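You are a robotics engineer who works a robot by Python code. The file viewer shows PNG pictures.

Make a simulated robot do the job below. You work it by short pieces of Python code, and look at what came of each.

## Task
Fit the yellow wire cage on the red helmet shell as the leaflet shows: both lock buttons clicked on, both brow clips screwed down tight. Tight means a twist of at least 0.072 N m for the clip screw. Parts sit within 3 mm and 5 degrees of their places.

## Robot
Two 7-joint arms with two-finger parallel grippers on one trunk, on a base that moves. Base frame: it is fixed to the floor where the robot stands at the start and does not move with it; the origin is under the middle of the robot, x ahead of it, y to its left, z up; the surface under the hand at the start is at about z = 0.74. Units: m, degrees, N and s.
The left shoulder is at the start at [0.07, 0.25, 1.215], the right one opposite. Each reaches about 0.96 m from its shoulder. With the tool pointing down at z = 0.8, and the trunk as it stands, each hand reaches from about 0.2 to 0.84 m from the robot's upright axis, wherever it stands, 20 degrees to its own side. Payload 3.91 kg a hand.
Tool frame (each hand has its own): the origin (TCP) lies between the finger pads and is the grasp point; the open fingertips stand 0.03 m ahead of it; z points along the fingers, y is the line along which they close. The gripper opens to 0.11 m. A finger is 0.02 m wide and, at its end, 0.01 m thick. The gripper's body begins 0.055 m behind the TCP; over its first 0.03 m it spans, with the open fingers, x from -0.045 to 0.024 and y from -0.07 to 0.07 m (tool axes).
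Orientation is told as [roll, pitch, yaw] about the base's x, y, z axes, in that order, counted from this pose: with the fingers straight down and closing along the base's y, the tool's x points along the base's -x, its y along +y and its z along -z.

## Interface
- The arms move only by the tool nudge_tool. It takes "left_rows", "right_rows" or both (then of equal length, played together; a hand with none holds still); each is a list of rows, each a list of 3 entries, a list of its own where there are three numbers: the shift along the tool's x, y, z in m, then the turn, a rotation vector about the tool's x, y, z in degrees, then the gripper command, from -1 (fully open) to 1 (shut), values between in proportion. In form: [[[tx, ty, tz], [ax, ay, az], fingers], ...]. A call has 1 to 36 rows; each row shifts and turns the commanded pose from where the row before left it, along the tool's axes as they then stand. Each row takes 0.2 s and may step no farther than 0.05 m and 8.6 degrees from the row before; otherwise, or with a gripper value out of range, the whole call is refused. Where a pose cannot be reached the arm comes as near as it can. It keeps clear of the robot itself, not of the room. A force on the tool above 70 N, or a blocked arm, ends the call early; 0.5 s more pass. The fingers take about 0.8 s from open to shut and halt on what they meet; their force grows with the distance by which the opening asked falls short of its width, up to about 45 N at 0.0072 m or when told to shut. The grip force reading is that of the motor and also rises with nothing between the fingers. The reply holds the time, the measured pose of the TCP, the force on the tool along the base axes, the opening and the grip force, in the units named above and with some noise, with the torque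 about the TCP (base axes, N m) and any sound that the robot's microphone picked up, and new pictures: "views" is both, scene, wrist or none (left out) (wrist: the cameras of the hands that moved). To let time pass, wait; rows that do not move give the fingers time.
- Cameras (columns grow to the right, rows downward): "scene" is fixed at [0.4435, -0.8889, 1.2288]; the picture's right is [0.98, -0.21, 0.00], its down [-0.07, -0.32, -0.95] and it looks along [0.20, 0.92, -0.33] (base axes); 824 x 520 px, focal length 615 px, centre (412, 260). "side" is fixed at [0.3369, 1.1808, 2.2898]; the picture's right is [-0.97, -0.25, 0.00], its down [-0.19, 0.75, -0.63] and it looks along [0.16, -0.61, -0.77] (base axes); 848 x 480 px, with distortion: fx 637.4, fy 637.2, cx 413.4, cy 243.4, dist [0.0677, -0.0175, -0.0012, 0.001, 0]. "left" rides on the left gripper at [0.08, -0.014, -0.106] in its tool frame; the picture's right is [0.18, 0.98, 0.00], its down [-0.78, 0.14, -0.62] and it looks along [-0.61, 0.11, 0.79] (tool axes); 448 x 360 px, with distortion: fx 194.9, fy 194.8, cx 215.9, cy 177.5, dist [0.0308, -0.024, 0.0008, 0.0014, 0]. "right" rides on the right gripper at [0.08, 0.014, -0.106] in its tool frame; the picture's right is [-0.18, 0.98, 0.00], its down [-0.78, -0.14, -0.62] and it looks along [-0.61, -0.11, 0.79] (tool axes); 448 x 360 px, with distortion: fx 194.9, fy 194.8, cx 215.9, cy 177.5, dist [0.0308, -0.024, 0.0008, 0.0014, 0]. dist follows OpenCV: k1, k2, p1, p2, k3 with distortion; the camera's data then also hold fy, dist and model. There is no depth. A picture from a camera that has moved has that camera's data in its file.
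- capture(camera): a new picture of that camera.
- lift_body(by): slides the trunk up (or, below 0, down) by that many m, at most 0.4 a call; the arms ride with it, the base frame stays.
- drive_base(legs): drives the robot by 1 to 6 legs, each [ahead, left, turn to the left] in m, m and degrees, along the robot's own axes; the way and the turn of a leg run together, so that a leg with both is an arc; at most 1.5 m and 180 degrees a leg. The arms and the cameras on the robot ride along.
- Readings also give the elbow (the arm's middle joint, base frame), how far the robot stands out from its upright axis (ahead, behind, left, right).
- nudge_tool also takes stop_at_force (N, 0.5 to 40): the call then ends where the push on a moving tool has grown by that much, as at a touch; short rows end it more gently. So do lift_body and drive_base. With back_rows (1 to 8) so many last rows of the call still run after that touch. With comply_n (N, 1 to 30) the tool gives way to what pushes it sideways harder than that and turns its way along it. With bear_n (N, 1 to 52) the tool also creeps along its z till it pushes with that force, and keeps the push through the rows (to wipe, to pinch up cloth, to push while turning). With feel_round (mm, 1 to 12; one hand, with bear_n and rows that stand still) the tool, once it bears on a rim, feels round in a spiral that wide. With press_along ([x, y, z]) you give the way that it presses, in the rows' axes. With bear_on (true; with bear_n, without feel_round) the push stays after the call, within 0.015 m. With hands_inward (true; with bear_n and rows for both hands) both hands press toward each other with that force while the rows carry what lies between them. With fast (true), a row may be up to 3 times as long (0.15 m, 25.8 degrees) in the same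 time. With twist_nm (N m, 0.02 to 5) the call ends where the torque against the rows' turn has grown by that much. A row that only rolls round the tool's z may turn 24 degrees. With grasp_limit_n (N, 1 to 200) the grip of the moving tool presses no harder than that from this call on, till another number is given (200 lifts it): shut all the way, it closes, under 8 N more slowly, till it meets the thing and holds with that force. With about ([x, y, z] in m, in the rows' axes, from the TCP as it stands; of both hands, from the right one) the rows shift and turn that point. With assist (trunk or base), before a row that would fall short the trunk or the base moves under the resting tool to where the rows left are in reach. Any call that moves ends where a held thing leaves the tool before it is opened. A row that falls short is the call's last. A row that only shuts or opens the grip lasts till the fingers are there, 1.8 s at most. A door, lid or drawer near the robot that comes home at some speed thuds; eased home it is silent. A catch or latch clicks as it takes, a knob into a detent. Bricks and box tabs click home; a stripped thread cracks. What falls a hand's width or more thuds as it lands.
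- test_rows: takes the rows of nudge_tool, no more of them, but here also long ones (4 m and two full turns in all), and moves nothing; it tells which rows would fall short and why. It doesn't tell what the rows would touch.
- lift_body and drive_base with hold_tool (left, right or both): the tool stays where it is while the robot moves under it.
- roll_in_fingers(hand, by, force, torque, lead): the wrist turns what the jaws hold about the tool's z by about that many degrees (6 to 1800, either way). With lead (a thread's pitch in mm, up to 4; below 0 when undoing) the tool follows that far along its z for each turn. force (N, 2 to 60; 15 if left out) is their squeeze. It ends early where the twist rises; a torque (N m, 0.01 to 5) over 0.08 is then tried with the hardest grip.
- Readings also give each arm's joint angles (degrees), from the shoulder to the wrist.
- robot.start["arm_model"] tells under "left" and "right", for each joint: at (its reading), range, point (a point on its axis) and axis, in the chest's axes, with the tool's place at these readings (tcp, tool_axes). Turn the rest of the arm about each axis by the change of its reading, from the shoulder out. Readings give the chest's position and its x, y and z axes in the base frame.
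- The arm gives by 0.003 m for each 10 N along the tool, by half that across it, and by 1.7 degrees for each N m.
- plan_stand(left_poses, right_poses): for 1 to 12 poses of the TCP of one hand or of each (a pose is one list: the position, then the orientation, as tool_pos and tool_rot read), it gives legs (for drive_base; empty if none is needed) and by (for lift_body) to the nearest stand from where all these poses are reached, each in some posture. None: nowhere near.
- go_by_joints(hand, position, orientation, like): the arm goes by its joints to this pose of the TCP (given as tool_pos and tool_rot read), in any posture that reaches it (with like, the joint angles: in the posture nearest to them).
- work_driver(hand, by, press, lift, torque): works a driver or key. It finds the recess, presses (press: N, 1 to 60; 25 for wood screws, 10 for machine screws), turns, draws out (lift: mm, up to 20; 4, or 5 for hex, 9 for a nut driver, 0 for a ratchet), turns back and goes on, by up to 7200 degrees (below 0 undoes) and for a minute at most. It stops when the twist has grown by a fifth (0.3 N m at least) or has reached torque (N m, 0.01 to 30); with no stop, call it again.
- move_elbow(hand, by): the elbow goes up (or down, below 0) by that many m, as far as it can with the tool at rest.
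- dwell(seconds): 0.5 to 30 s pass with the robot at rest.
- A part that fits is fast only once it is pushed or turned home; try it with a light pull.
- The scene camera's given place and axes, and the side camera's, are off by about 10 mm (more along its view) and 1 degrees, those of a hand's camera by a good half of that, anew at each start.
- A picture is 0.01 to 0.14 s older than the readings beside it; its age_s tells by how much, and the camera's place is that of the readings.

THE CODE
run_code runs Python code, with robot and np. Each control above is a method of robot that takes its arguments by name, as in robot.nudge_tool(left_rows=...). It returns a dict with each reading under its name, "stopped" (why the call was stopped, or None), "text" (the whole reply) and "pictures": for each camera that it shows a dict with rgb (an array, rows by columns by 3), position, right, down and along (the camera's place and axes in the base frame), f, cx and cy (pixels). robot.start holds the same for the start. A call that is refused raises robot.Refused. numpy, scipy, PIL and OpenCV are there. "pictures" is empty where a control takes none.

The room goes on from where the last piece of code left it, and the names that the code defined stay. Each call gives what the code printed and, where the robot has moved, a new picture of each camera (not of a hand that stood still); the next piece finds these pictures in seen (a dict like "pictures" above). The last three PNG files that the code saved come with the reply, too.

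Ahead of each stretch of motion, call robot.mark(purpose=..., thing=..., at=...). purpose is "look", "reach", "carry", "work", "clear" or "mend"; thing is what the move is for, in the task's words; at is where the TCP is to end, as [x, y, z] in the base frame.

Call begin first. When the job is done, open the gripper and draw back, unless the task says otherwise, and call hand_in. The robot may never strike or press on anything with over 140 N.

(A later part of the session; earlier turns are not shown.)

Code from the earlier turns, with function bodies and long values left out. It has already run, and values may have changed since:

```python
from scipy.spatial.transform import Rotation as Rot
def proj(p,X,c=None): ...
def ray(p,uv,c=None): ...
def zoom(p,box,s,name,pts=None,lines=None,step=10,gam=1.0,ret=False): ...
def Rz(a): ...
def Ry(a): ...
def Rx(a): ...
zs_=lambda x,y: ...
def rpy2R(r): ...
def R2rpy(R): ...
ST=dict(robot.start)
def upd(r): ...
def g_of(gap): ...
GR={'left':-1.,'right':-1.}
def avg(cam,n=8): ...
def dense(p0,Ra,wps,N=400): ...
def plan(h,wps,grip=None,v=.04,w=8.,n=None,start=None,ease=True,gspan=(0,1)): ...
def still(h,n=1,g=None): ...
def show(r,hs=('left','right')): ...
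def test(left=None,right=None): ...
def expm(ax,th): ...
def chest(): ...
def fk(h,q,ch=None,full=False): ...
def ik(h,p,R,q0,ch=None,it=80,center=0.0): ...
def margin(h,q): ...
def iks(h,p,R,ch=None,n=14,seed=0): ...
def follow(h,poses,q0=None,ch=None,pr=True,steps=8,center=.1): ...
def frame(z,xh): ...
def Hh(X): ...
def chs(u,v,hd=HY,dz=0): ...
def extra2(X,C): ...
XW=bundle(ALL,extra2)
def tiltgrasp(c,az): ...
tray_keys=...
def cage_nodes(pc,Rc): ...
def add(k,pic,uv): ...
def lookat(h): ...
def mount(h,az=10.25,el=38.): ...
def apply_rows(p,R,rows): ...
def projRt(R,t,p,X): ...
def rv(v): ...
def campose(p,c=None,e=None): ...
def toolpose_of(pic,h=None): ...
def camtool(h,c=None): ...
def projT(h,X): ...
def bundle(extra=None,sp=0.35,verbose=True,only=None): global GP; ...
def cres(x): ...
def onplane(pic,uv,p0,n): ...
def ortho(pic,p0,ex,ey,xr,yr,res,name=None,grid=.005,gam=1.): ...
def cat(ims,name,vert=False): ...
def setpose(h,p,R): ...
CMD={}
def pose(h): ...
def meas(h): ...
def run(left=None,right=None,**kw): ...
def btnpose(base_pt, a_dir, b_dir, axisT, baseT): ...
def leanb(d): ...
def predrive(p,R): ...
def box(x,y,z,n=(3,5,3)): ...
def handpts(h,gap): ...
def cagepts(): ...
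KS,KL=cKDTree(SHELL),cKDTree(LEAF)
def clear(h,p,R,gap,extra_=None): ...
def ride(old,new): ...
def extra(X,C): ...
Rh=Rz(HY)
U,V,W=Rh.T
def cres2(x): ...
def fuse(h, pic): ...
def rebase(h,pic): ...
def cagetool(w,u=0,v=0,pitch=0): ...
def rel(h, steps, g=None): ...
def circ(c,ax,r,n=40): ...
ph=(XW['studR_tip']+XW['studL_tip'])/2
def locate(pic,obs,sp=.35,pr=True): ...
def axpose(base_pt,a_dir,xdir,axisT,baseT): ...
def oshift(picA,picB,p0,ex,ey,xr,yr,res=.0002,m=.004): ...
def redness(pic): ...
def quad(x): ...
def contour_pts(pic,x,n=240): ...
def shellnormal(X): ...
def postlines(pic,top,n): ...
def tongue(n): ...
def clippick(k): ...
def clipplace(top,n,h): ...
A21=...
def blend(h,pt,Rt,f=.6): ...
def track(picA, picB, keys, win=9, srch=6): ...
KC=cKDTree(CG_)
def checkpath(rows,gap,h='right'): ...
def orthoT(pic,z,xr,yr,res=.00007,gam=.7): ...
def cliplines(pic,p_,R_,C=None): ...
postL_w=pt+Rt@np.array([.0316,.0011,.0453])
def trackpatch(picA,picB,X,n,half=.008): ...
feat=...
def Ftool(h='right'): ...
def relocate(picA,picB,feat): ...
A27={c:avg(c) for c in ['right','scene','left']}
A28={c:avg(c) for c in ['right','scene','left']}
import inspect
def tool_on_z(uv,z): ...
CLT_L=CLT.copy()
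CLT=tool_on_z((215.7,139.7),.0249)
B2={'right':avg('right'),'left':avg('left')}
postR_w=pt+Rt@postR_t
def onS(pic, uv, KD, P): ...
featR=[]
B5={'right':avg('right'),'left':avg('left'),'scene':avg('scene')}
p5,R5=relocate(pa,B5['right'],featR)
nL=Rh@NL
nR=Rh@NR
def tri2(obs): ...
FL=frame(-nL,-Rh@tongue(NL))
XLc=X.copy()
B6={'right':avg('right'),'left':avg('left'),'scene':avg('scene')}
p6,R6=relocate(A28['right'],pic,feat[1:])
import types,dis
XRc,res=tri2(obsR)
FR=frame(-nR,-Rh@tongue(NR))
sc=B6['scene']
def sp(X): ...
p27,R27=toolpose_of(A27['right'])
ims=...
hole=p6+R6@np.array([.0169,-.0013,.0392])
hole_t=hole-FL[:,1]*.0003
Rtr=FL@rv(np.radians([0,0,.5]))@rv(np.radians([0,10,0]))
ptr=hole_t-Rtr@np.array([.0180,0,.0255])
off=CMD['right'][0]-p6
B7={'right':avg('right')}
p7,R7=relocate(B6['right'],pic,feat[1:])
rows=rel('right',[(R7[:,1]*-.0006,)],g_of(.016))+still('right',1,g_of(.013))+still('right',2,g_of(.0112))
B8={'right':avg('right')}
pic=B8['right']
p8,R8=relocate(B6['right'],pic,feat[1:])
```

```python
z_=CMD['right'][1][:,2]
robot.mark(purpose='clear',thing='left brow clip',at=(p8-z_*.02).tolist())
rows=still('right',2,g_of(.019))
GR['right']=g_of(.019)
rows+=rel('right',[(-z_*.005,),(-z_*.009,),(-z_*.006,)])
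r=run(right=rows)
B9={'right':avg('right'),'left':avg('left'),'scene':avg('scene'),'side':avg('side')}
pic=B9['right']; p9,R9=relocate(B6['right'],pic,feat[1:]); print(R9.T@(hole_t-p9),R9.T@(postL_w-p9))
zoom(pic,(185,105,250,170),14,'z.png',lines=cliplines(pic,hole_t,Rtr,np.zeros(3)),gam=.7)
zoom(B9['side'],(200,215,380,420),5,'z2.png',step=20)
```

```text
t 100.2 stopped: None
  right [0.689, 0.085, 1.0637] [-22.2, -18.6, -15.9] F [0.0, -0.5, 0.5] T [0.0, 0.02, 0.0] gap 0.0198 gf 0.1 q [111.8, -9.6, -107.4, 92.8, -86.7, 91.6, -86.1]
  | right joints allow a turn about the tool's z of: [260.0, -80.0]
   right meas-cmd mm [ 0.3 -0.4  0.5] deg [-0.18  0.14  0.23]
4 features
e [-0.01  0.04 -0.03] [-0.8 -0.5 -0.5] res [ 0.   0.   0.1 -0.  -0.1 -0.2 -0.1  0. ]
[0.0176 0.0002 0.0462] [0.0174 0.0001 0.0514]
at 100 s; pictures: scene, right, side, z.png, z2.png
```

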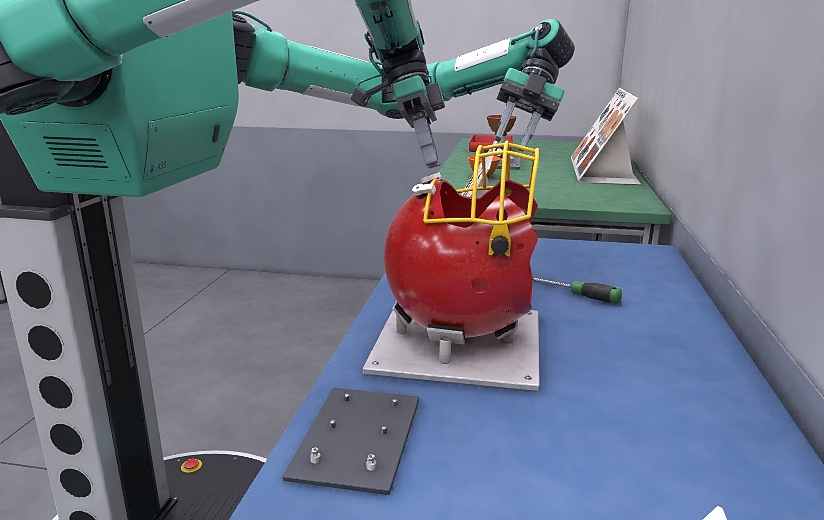

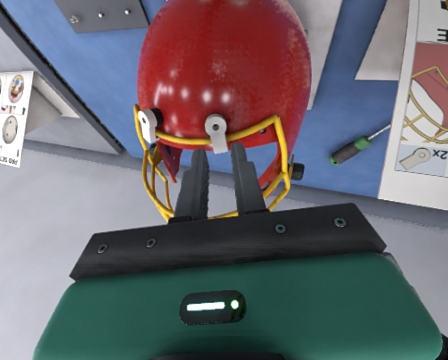

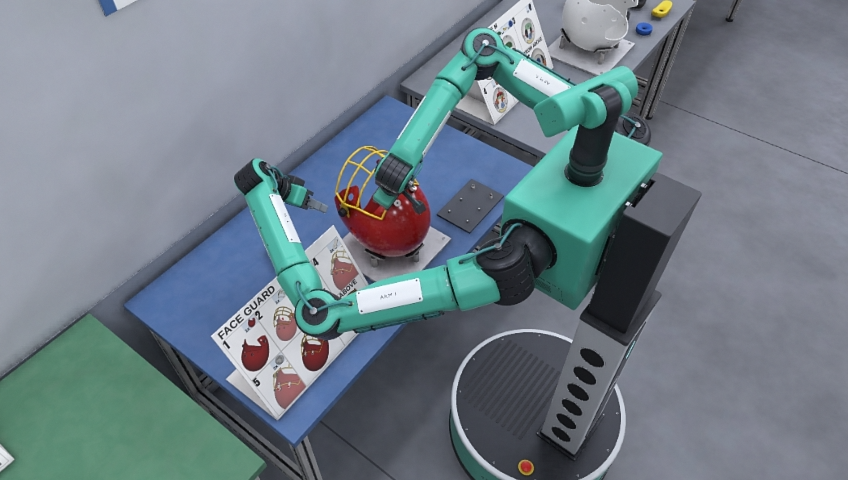

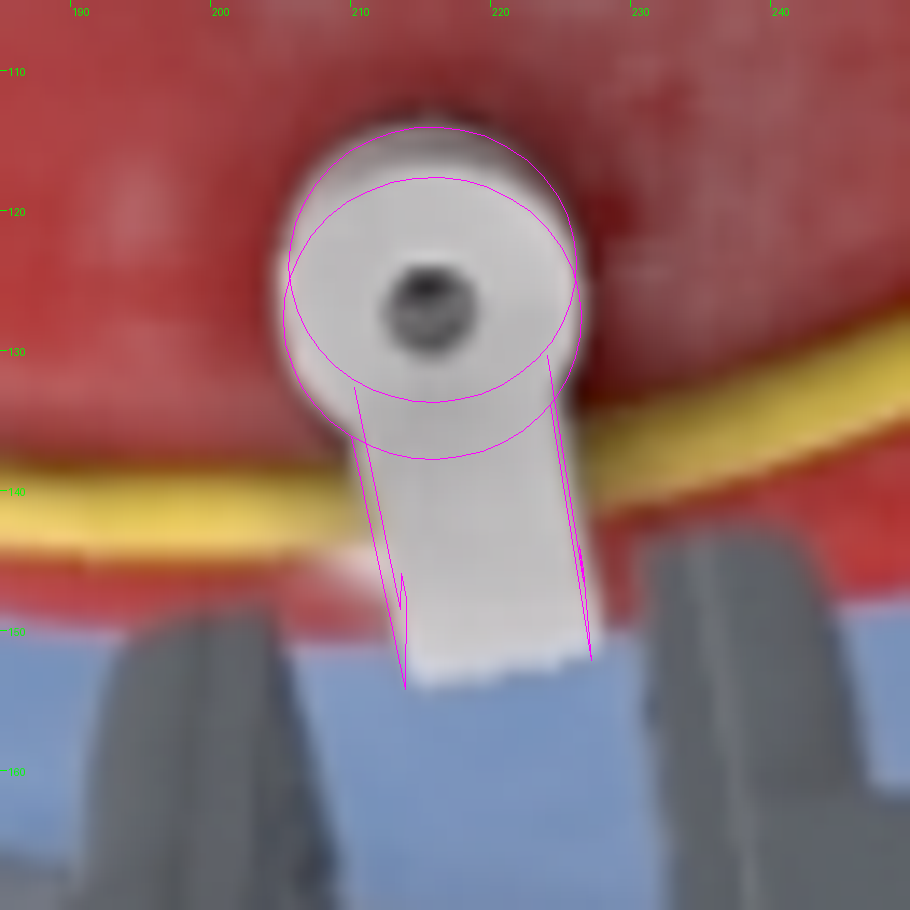

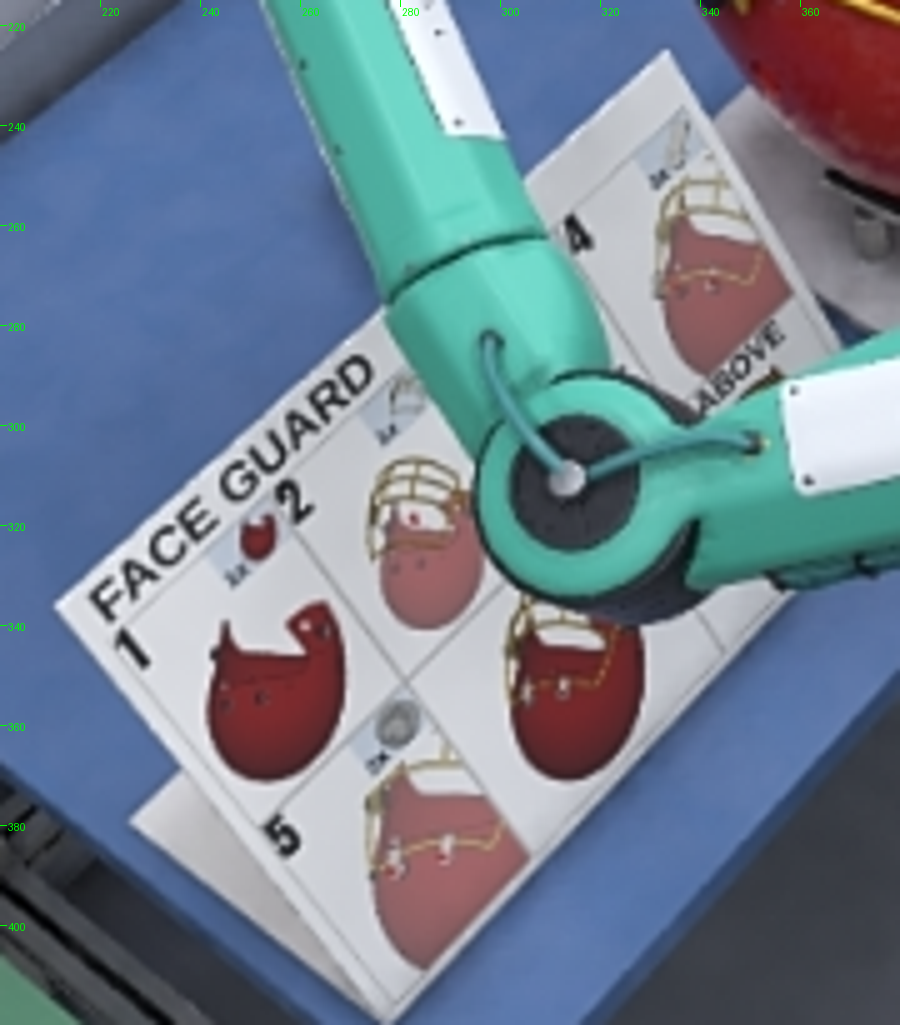

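```python
obsR=[(B6['right'],(139.3,115.7)),(B6['scene'],(417.6,187.4))]
ims=[]
for yaw,pit in ((6.5,10),):
    Rc_=FR@rv(np.radians([0,0,yaw]))@rv(np.radians([0,pit,0]))
    for pic,box,s in ((B6['right'],(125,95,170,145),11),(B9['right'],(127,100,172,150),11),(B6['scene'],(408,175,442,205),18.3)):
        ims.append(zoom(pic,box,s,None,gam=.6,ret=True,lines=cliplines(pic,XRc,Rc_,np.zeros(3))))
cat(ims,'z.png')
# systematic error of the hand reading at the right post: held hole as the scene camera saw it
o,d_=ray(B5['scene'],np.array([417.2,188.2])-.5); Xh=p5+R5@CLT; e_=o+d_*((Xh-o)@d_)-Xh; print(e_*1e3,R5.T@e_*1e3)
```

```text
[-3.3533  0.9361  0.715 ] [ 2.581  -0.1638 -2.4379]
at 100 s; pictures: z.png
```

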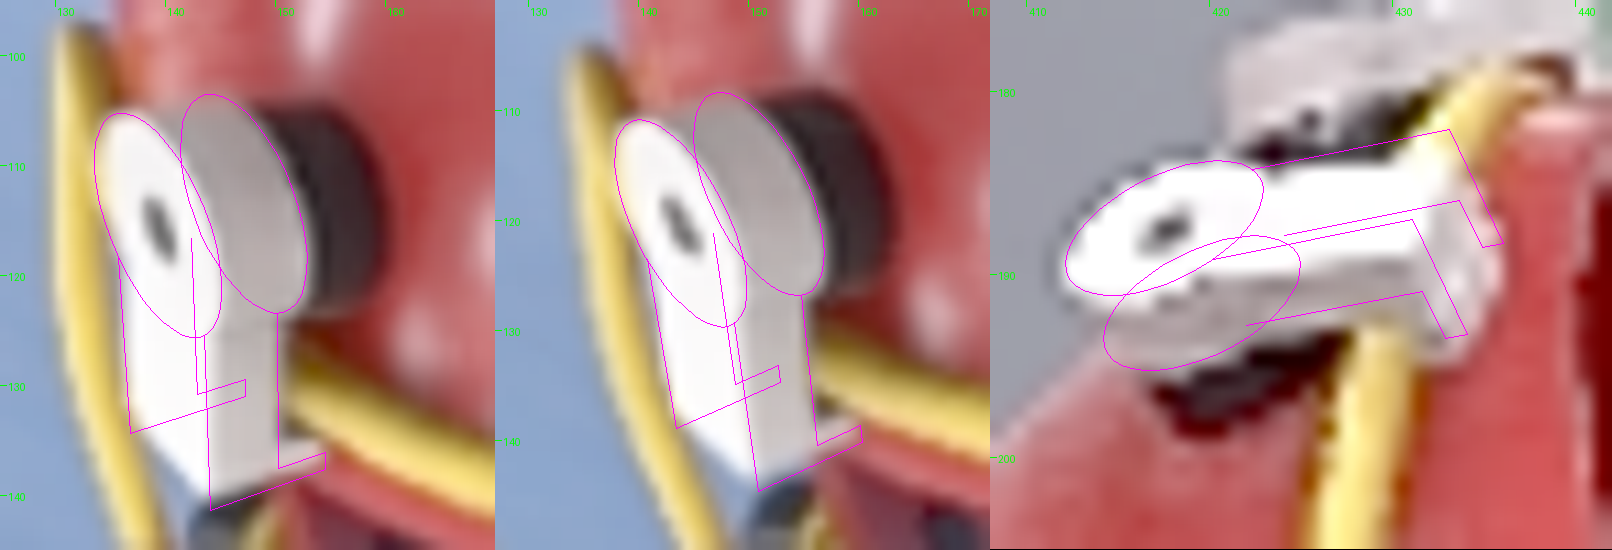

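```python
biasR=e_*.8
RtrR=FR@rv(np.radians([0,0,-2.]))@rv(np.radians([0,10,0]))
hR=XRc+FR[:,1]*.001
phR=hR-RtrR@np.array([.0188,0,.0255+.014])-biasR
pc,Rc=CMD['right']
Rm=rv(Rot.from_matrix(RtrR@Rc.T).as_rotvec()*.5)@Rc
mid=(pc+phR-RtrR[:,2]*.008)/2+W*.006
rows=plan('right',[(mid,Rm),(phR,RtrR)],grip=g_of(.028),v=.02,w=7.5)
checkpath(rows,.028)
robot.mark(purpose='reach',thing='right brow clip',at=phR.tolist())
r=run(right=rows)
B10={'right':avg('right'),'scene':avg('scene'),'left':avg('left')}
pic=B10['right']; p10,R10=relocate(B2['right'],pic,[featR[0],featR[2],featR[3]]); print(R10.T@(XRc-p10-e_))
zoom(pic,(185,105,250,170),14,'z.png',lines=cliplines(pic,XRc-e_,FR@rv(np.radians([0,0,11]))@rv(np.radians([0,10,0])),np.zeros(3)),gam=.7)
```

```text
Traceback (most recent call last):
  File "code92", line 10, in <module>
    checkpath(rows,.028)
    ~~~~~~~~~^^^^^^^^^^^
  File "code61", line 14, in checkpath
    PR=clear(h,*apply_rows(*CMD[h],rows[:i]),gap); o.append([KS.query(PR)[0].min(),KC.query(PR)[0].min(),PR[:,2].min()])
  File "code27", line 30, in clear
    P=handpts(h,gap)
  File "code27", line 6, in handpts
    F=np.vstack([box((-.01,.01),(s_*gap/2,s_*(gap/2+.011)),(0,.03),(3,2,4)) for s_ in (1,-1)]+[box((-.011,.011),(s_*gap/2,s_*(gap/2+.018)),(-.055,0),(2,2,5)) for s_ in (1,-1)])
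                 ~~~^^^^^^^^^^^^^^^^^^^^^^^^^^^^^^^^^^^^^^^^^^^^^^^^^^^^^^^
TypeError: 'tuple' object is not callable
at 100 s; pictures: none, as the robot has not moved
```

```python
def box(xr,yr,zr,n): return np.array(np.meshgrid(np.linspace(*xr,n[0]),np.linspace(*yr,n[1]),np.linspace(*zr,n[2]))).reshape(3,-1).T
FUN={k_:f_ for k_,f_ in globals().items() if isinstance(f_,types.FunctionType)}
print(sorted(FUN))
checkpath(rows,.028)
robot.mark(purpose='reach',thing='right brow clip',at=phR.tolist())
r=run(right=rows)
B10={'right':avg('right'),'scene':avg('scene'),'left':avg('left')}
pic=B10['right']; p10,R10=relocate(B2['right'],pic,[featR[0],featR[2],featR[3]]); print(R10.T@(XRc-p10-e_))
zoom(pic,(185,105,250,170),14,'z.png',lines=cliplines(pic,XRc-e_,FR@rv(np.radians([0,0,11]))@rv(np.radians([0,10,0])),np.zeros(3)),gam=.7)
```

```text
['Ftool', 'Hh', 'Kd', 'R2rpy', 'Rx', 'Ry', 'Rz', 'Z', 'a6', 'add', 'apply_rows', 'avg', 'axpose', 'b', 'blend', 'box', 'btnpose', 'bundle', 'c_', 'cage_nodes', 'cagepts', 'cagetool', 'camRt', 'campose', 'camtool', 'cat', 'checkpath', 'chest', 'chs', 'circ', 'clear', 'cliplines', 'clippick', 'clipplace', 'contour_pts', 'cres', 'cres2', 'crop', 'dense', 'expm', 'extra', 'extra2', 'fk', 'follow', 'frame', 'fuse', 'g_of', 'handpts', 'ik', 'iks', 'leanb', 'least_squares', 'locate', 'lookat', 'margin', 'meas', 'mount', 'names', 'onS', 'onplane', 'onz', 'ortho', 'orthoT', 'oshift', 'plan', 'pose', 'postlines', 'predrive', 'proj', 'projRt', 'projT', 'qres', 'quad', 'ray', 'rebase', 'redness', 'rel', 'relocate', 'ride', 'rpy2R', 'run', 'rv', 'setpose', 'shellnormal', 'show', 'sp', 'still', 'test', 'tiltgrasp', 'tongue', 'tool_on_z', 'toolpose_of', 'track', 'trackpatch', 'tri', 'tri2', 'upd', 'z4', 'z8', 'z9', 'za', 'zc', 'zd', 'zl', 'zoom', 'zr',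 'zs', 'zs3', 'zs4', 'zs9', 'zs_']
Traceback (most recent call last):
  File "code93", line 5, in <module>
    checkpath(rows,.028)
    ~~~~~~~~~^^^^^^^^^^^
  File "code61", line 14, in checkpath
    PR=clear(h,*apply_rows(*CMD[h],rows[:i]),gap); o.append([KS.query(PR)[0].min(),KC.query(PR)[0].min(),PR[:,2].min()])
  File "code27", line 30, in clear
    P=handpts(h,gap)
  File "code27", line 7, in handpts
    B=np.vstack([box((-.024,.024),(-.07,.07),(-.105,-.055),(3,11,4)),box((-.046,-.024),(-.03,.03),(-.1,-.062)),box((-.036,.036),(-.036,.036),(-.23,-.105),(3,3,7)),box((.07,.11),(ys-.02,ys+.02),(-.135,-.095),(3,3,3)),box((.03,.07),(ys-.005,ys+.005),(-.125,-.115),(3,1,1))])
                                                                     ~~~^^^^^^^^^^^^^^^^^^^^^^^^^^^^^^^^^^^^^^
TypeError: box() missing 1 required positional argument: 'n'
at 100 s; pictures: none, as the robot has not moved
```

```python
def box(xr,yr,zr,n=(3,3,3)): return np.array(np.meshgrid(np.linspace(*xr,n[0]),np.linspace(*yr,n[1]),np.linspace(*zr,n[2]))).reshape(3,-1).T
FUN['box']=box
checkpath(rows,.028)
robot.mark(purpose='reach',thing='right brow clip',at=phR.tolist())
r=run(right=rows)
B10={'right':avg('right'),'scene':avg('scene'),'left':avg('left')}
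pic=B10['right']; p10,R10=relocate(B2['right'],pic,[featR[0],featR[2],featR[3]]); print(R10.T@(XRc-p10-e_))
zoom(pic,(185,105,250,170),14,'z.png',lines=cliplines(pic,XRc-e_,FR@rv(np.radians([0,0,11]))@rv(np.radians([0,10,0])),np.zeros(3)),gam=.7)
```

```text
[[0.028 0.027 0.026 0.025 0.024 0.023 0.021 0.021]
 [0.029 0.028 0.028 0.027 0.026 0.025 0.024 0.022]
 [1.027 1.031 1.035 1.038 1.035 1.029 1.023 1.02 ]]
t 102.2 stopped: None
  right [0.6544, -0.0115, 1.0584] [21.2, -19.4, -28.5] F [-1.0, -0.1, -0.1] T [-0.02, 0.01, 0.01] gap 0.0282 gf 0.0 q [103.4, 26.0, -102.2, 120.6, -106.6, 60.8, -78.2]
  | right joints allow a turn about the tool's z of: [280.0, -100.0]
   right meas-cmd mm [ 1.3 -0.   0.4] deg [-0.12 -0.13  0.04]
3 features
e [-0.01 -0.07 -0.05] [ 0.8 -0.6  1.6] res [ 0.1  0.  -0.2  0.1  0.1  0.2]
[ 0.0199 -0.002   0.0396]
at 102 s; pictures: scene, right, side, z.png
```

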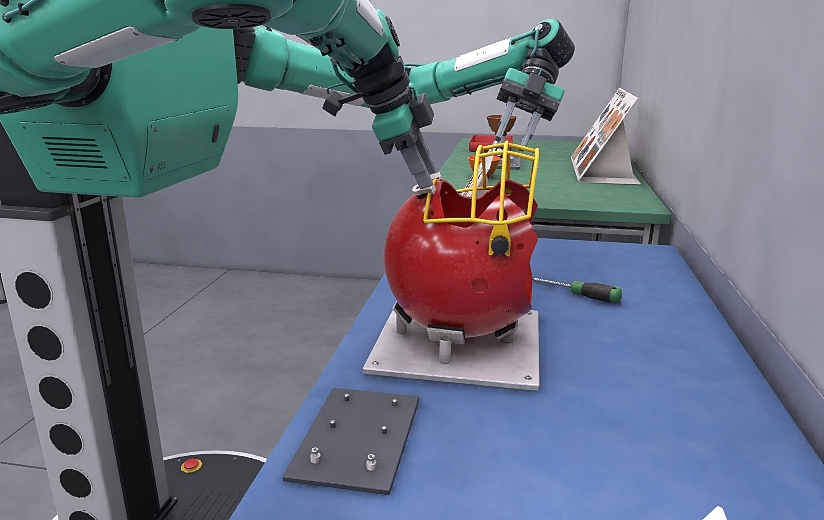

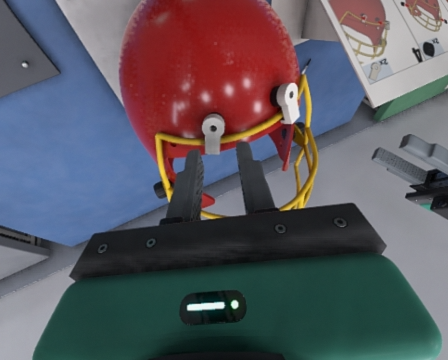

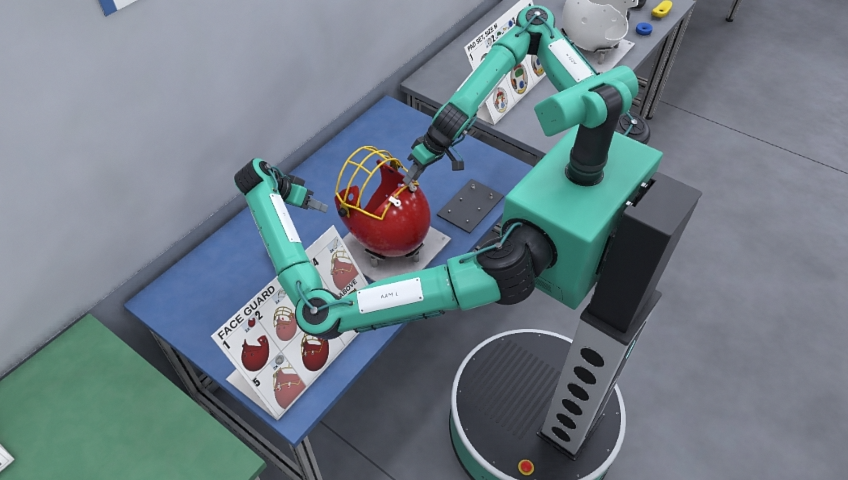

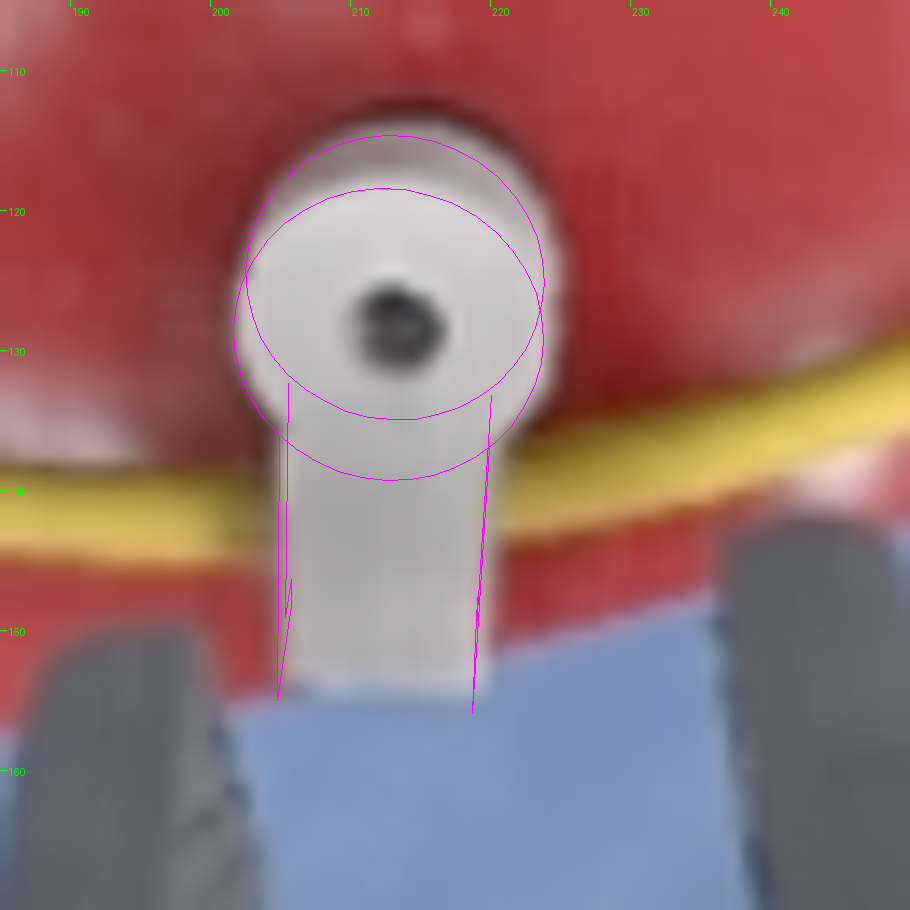

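```python
ht=tool_on_z((213.4,128.4),.0396); print(ht, R10.T@(postR_w-p10))
holeR=p10+R10@ht
d=R10@(ht-np.array([.0195,-.0006,.0255]))
robot.mark(purpose='work',thing='right brow clip',at=(p10+d).tolist())
GR['right']=g_of(.032)
rows=rel('right',[(d*.25,),(d*.35,),(d*.28,),(d*.12,)])
r=run(right=rows,stop_at_force=5)
B11={'right':avg('right'),'scene':avg('scene')}
pic=B11['right']; p11,R11=relocate(B10['right'],pic,[featR[0],featR[2],featR[3]]); print(R11.T@(holeR-p11),R11.T@(postR_w-p11))
zoom(pic,(180,110,260,180),12,'z.png',lines=cliplines(pic,p11,R11,np.array([.0195,0,.0255])),gam=.7)
zoom(B11['scene'],(400,160,455,210),16,'z2.png',gam=.8)
```

```text
[ 0.0206 -0.0013  0.0396] [ 0.0219 -0.0003  0.0433]
t 103.5 stopped: None
  right [0.6596, -0.0079, 1.0439] [21.1, -19.4, -28.5] F [-1.0, 0.0, 0.1] T [0.02, 0.01, -0.01] gap 0.032 gf 0.1 q [102.1, 25.2, -102.9, 119.6, -108.2, 60.2, -77.9]
  | right joints allow a turn about the tool's z of: [280.0, -100.0]
   right meas-cmd mm [ 1.3  1.3 -1.1] deg [-0.21 -0.09  0.  ]
3 features
e [-0.12 -0.07  0.07] [ 0.9 -0.5  1.3] res [-0.   0.2  0.4  0.4 -0.2 -0.2]
[ 0.0191 -0.0008  0.0248] [0.0204 0.0003 0.0285]
at 103 s; pictures: scene, right, side, z.png, z2.png
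```

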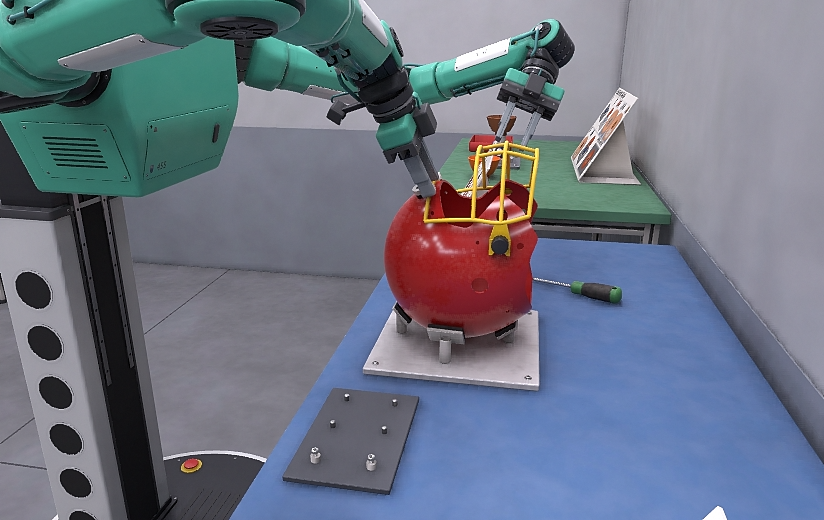

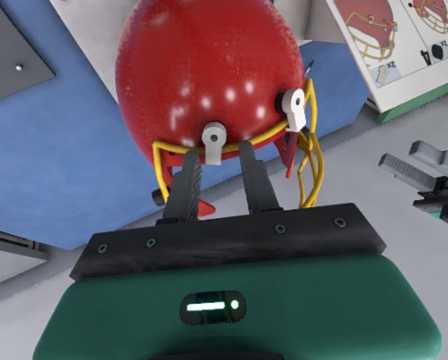

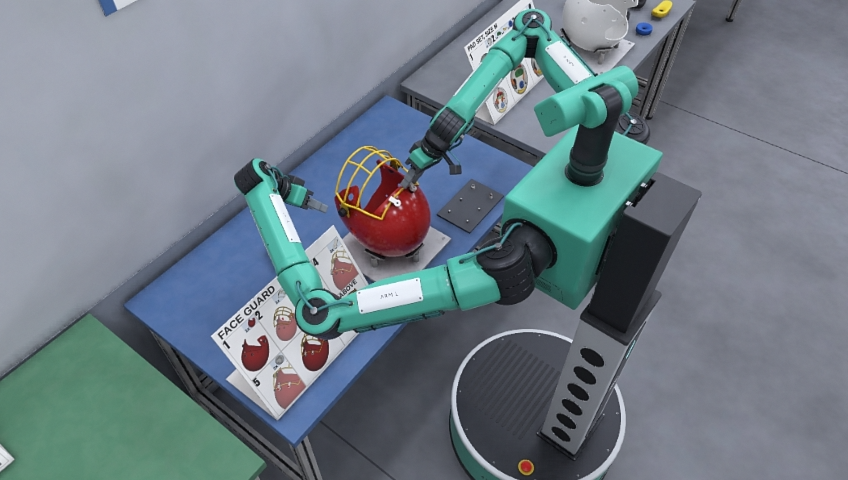

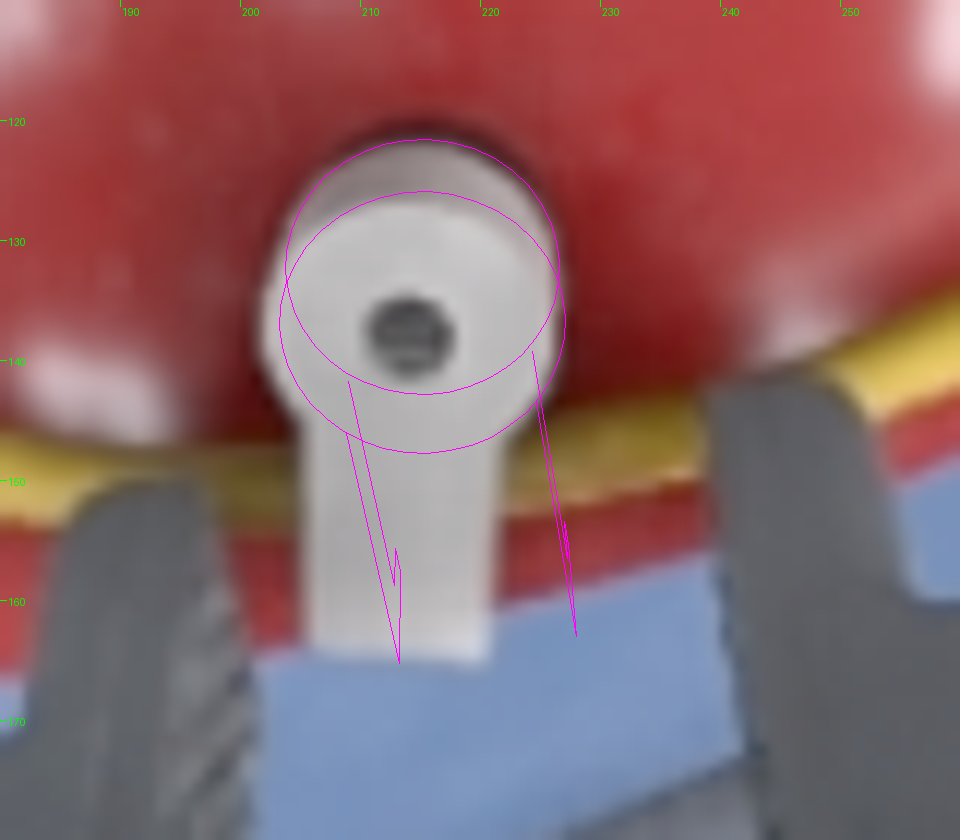

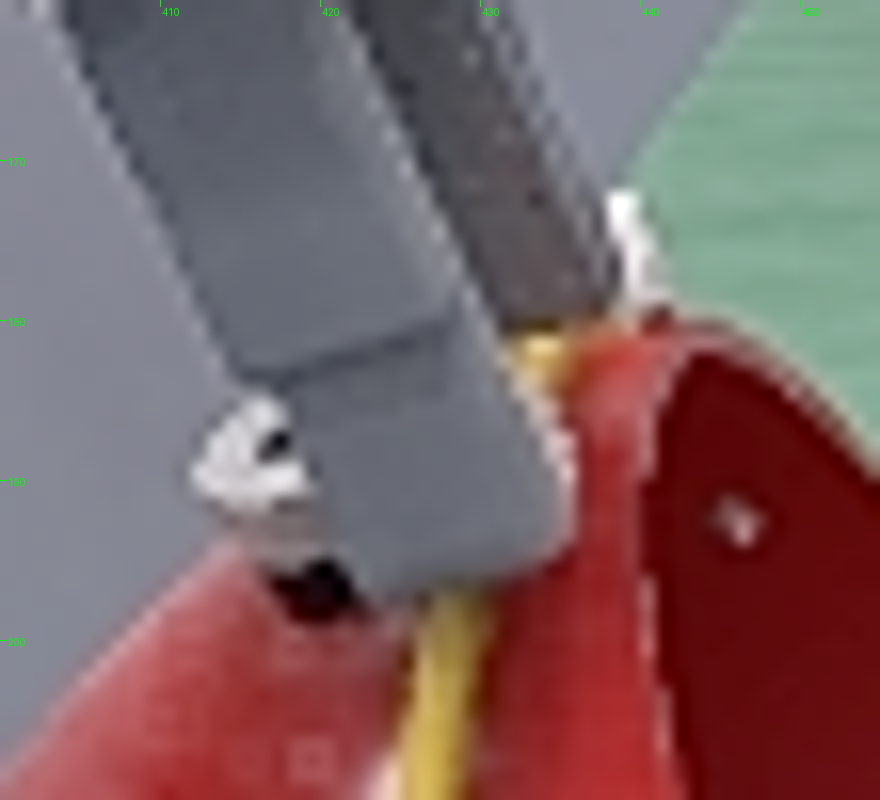

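```python
rows=sum([still('right',1,g_of(g_)) for g_ in (.025,.019,.015,.0125,.0112,.0112)],[])
r=run(right=rows); print(Ftool())
if np.linalg.norm(ST['right_force'])<5:
    z_=CMD['right'][1][:,2]
    robot.mark(purpose='clear',thing='right brow clip',at=(CMD['right'][0]-z_*.02).tolist())
    rows=still('right',2,g_of(.019)); GR['right']=g_of(.019)
    rows+=rel('right',[(-z_*.005,),(-z_*.009,),(-z_*.006,)])
    r=run(right=rows)
B12={'right':avg('right'),'scene':avg('scene'),'left':avg('left')}
pic=B12['right']; p12,R12=relocate(B10['right'],pic,[featR[0],featR[2],featR[3]]); print(R12.T@(holeR-p12),R12.T@(postR_w-p12))
zoom(pic,(185,105,250,170),14,'z.png',lines=cliplines(pic,holeR+FR[:,1]*.0005,RtrR,np.zeros(3)),gam=.7)
zoom(B12['scene'],(400,160,455,210),16,'z2.png',gam=.8)
```

```text
t 105.8 stopped: None
  right [0.66, -0.0088, 1.0431] [21.2, -19.4, -28.5] F [0.4, 0.0, 0.0] T [-0.01, -0.02, 0.03] gap 0.0126 gf 9.5 q [102.8, 25.3, -103.4, 119.8, -107.8, 59.7, -77.7]
  | right joints allow a turn about the tool's z of: [280.0, -100.0]
   right meas-cmd mm [ 1.7  0.4 -1.9] deg [-0.12 -0.13  0.04]
(array([-0.3316,  0.1357,  0.1779]), array([-0.0107, -0.0107, -0.0342]))
t 107.4 stopped: None
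  right [0.6497, -0.0123, 1.0623] [21.3, -19.1, -28.6] F [-0.3, 0.0, -0.4] T [-0.05, -0.01, 0.0] gap 0.0191 gf 0.0 q [104.5, 26.4, -102.1, 121.3, -105.5, 60.8, -78.0]
  | right joints allow a turn about the tool's z of: [280.0, -100.0]
   right meas-cmd mm [ 0.3  0.3 -0.3] deg [ 0.1   0.09 -0.03]
3 features
e [-0.07 -0.06  0.  ] [ 0.8 -0.4  1.4] res [ 0.2  0.1 -0.1  0.3 -0.1 -0.1]
[ 0.0179 -0.0008  0.0459] [0.0192 0.0002 0.0496]
at 107 s; pictures: scene, right, side, z.png, z2.png
```

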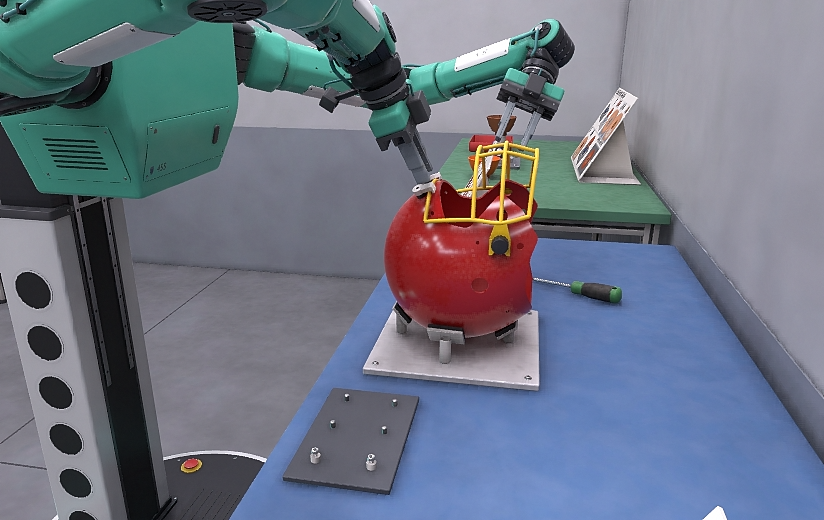

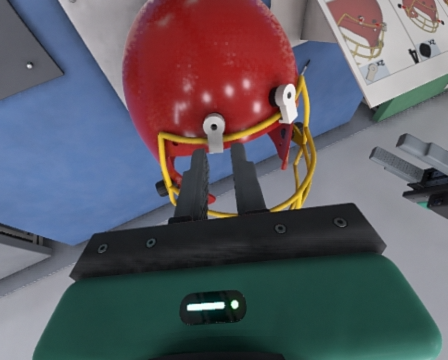

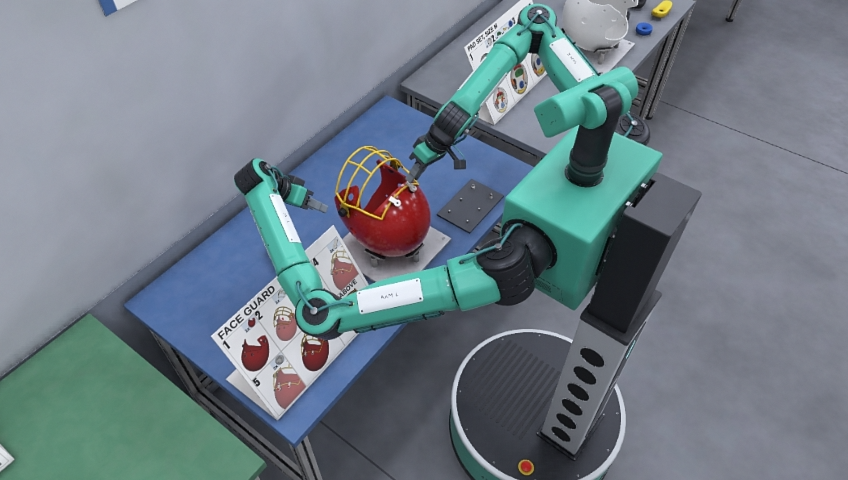

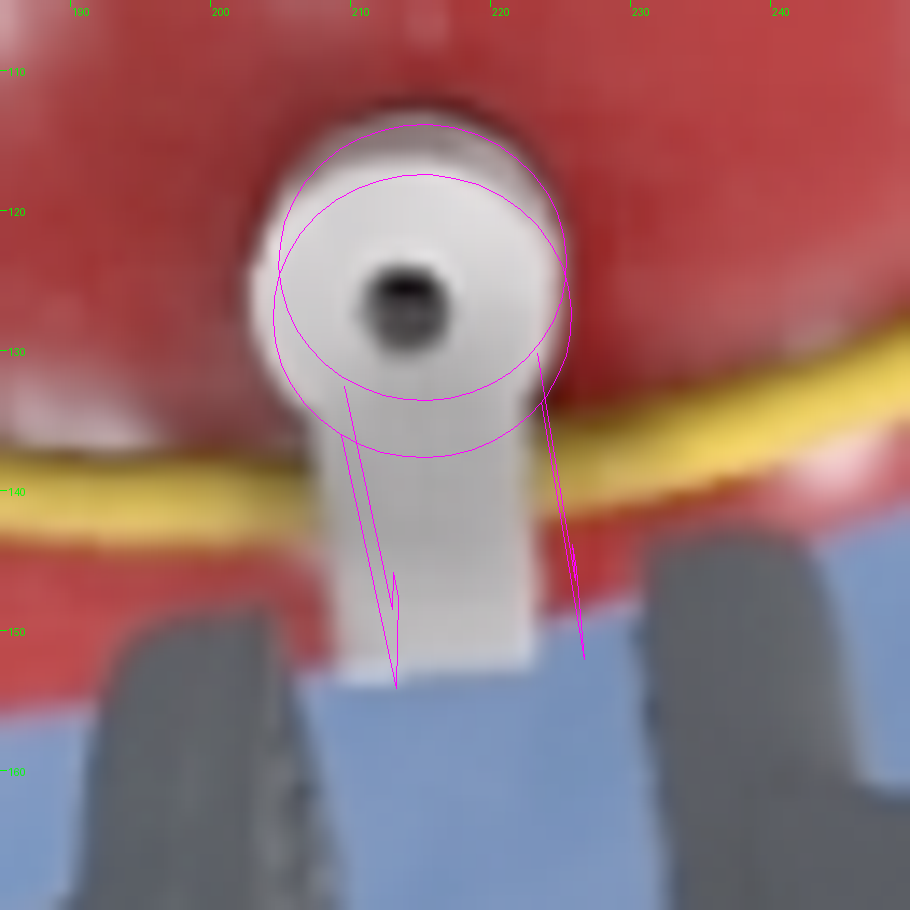

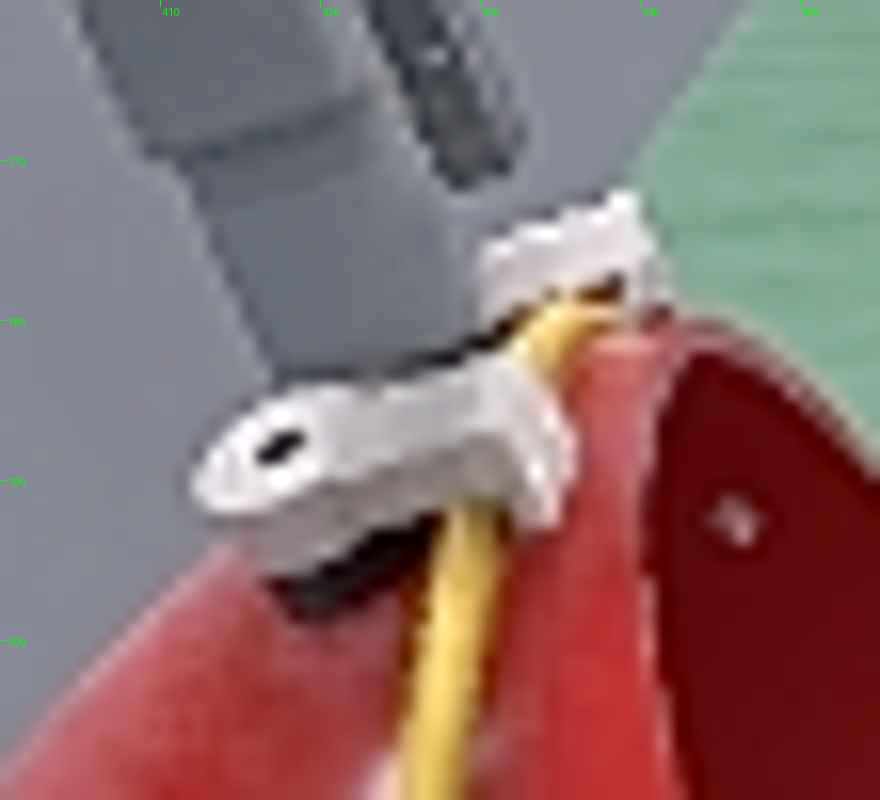

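```python
def screwpick(k,yaw,h=0.):
    R_=rpy2R([0,0,yaw]); return XW[k]+W*(.027+h),R_
pc,Rc=CMD['right']
for k_ in ('screwA','screwB'):
  for yaw in (-60,-30,0):
    pS,RS=screwpick(k_,yaw,.012)
    Rm=rv(Rot.from_matrix(RS@Rc.T).as_rotvec()*.4)@Rc
    wps=[(pc-Rc[:,2]*.012-V*.015,Rc),(ph+Rh@np.array([-.185,-.2,.04]),Rm),(pS+W*.05,RS),(pS,RS)]
    rows=plan('right',wps,grip=g_of(.02),w=8.3)
    print(k_,yaw,len(rows),end=' '); test(right=rows)
    try: q=follow('right',rows); print(np.round(q[-1] if np.ndim(q)>1 else q))
    except Exception as ex: print('follow',ex)
checkpath(rows,.02)
for nm,F_,top in (('L',FL,postL_w),('R',FR,postR_w)):
    o=[]
    for a_ in range(0,360,30):
        R_=F_@rv(np.radians([0,0,a_])); PR=clear('right',top-F_[:,2]*(.03+.005),R_,.016); PR=PR[(PR-top)@-F_[:,2]>.03]
        o.append(round(min(KS.query(PR)[0].min(),KC.query(PR)[0].min()),3))
    print(nm,o)
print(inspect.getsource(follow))
```

```text
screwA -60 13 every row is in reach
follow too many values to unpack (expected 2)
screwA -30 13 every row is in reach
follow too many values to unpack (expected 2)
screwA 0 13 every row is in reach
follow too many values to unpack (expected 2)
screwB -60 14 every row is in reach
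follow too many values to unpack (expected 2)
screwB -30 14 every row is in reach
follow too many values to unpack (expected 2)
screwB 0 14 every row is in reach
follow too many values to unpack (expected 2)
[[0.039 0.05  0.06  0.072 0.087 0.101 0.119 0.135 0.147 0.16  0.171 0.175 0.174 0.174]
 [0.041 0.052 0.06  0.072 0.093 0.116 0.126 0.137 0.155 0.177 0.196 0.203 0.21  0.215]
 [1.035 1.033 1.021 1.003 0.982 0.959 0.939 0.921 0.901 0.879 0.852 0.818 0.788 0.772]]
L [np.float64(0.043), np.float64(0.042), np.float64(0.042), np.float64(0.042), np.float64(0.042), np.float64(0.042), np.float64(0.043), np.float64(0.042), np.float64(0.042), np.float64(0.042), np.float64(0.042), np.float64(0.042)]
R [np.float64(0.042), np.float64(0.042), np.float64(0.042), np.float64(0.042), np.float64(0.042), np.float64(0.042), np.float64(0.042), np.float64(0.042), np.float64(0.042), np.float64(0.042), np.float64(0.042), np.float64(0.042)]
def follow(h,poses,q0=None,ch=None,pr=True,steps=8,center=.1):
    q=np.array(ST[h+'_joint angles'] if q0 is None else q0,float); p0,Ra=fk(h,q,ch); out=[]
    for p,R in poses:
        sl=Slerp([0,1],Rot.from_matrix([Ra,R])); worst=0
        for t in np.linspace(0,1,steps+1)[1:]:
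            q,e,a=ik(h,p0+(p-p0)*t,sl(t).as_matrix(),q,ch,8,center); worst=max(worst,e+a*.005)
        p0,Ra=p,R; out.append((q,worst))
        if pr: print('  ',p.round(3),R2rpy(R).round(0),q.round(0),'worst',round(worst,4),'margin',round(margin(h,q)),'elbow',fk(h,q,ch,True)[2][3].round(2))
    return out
at 107 s; pictures: scene, side
```

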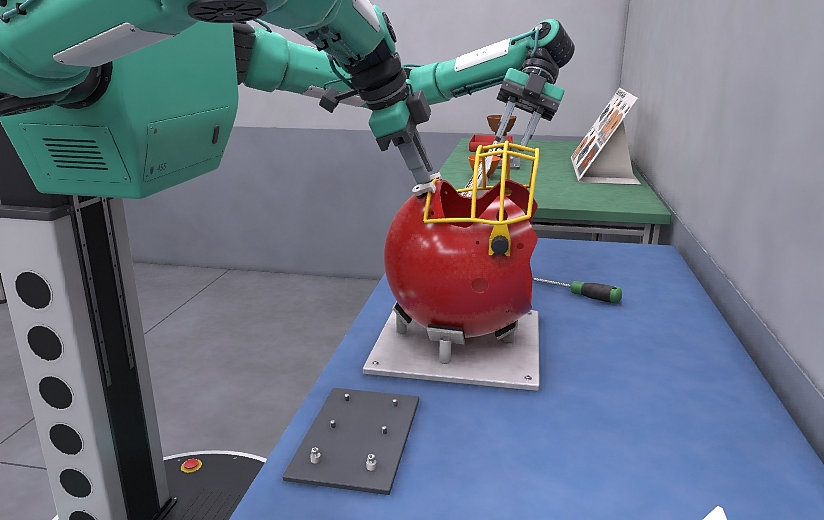

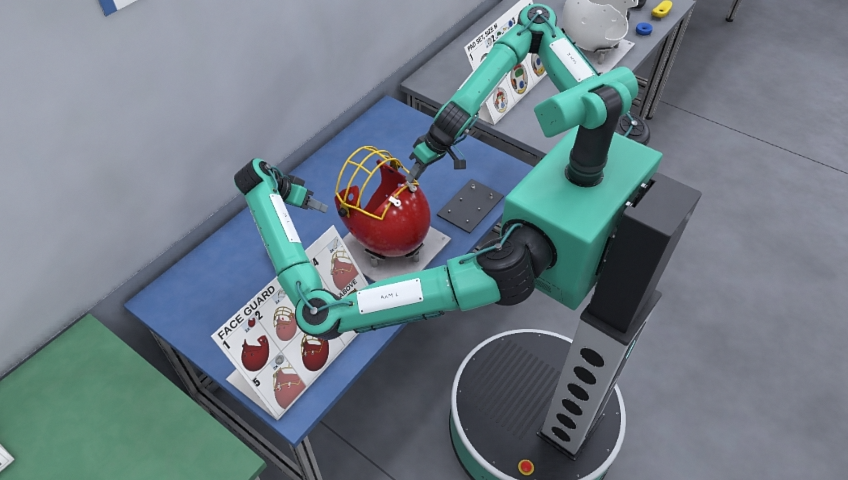

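```python
pS,RS=screwpick('screwB',-40,.012)
Rm=rv(Rot.from_matrix(RS@Rc.T).as_rotvec()*.4)@Rc
wps=[(pc-Rc[:,2]*.012-V*.015,Rc),(ph+Rh@np.array([-.175,-.21,.04]),Rm),(pS+W*.05,RS),(pS,RS)]
rows=plan('right',wps,grip=g_of(.02),w=8.3,v=.038)
checkpath(rows,.02)
robot.mark(purpose='reach',thing='first clip screw',at=pS.tolist())
r=run(right=rows)
B13={'right':avg('right'),'scene':avg('scene')}
pic=B13['right']
zoom(pic,(0,0,448,230),3,'z.png',pts=[proj(pic,XW[k_])+.5 for k_ in tray_keys],step=20)
zoom(pic,(190,125,250,185),15,'z2.png',pts=[proj(pic,XW['screwB'])+.5],step=5,gam=.8)
```

```text
[[0.039 0.05  0.06  0.073 0.088 0.104 0.123 0.139 0.15  0.162 0.172 0.174 0.174 0.174]
 [0.041 0.051 0.06  0.07  0.091 0.116 0.127 0.14  0.158 0.18  0.197 0.201 0.202 0.204]
 [1.035 1.033 1.022 1.005 0.984 0.963 0.943 0.923 0.902 0.879 0.851 0.817 0.788 0.772]]
t 110.7 stopped: None
  right [0.5319, -0.2915, 0.8011] [-0.1, 0.0, -39.7] F [0.1, -0.9, 0.5] T [0.01, 0.03, 0.04] gap 0.0191 gf 0.1 q [87.2, 50.9, -122.6, 108.1, -104.4, 57.9, -102.2]
  | right joints allow a turn about the tool's z of: [280.0, -70.0]
   right meas-cmd mm [ 1.9 -1.4 -0.6] deg [-0.08  0.06  0.3 ]
at 111 s; pictures: scene, right, side, z.png, z2.png
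```

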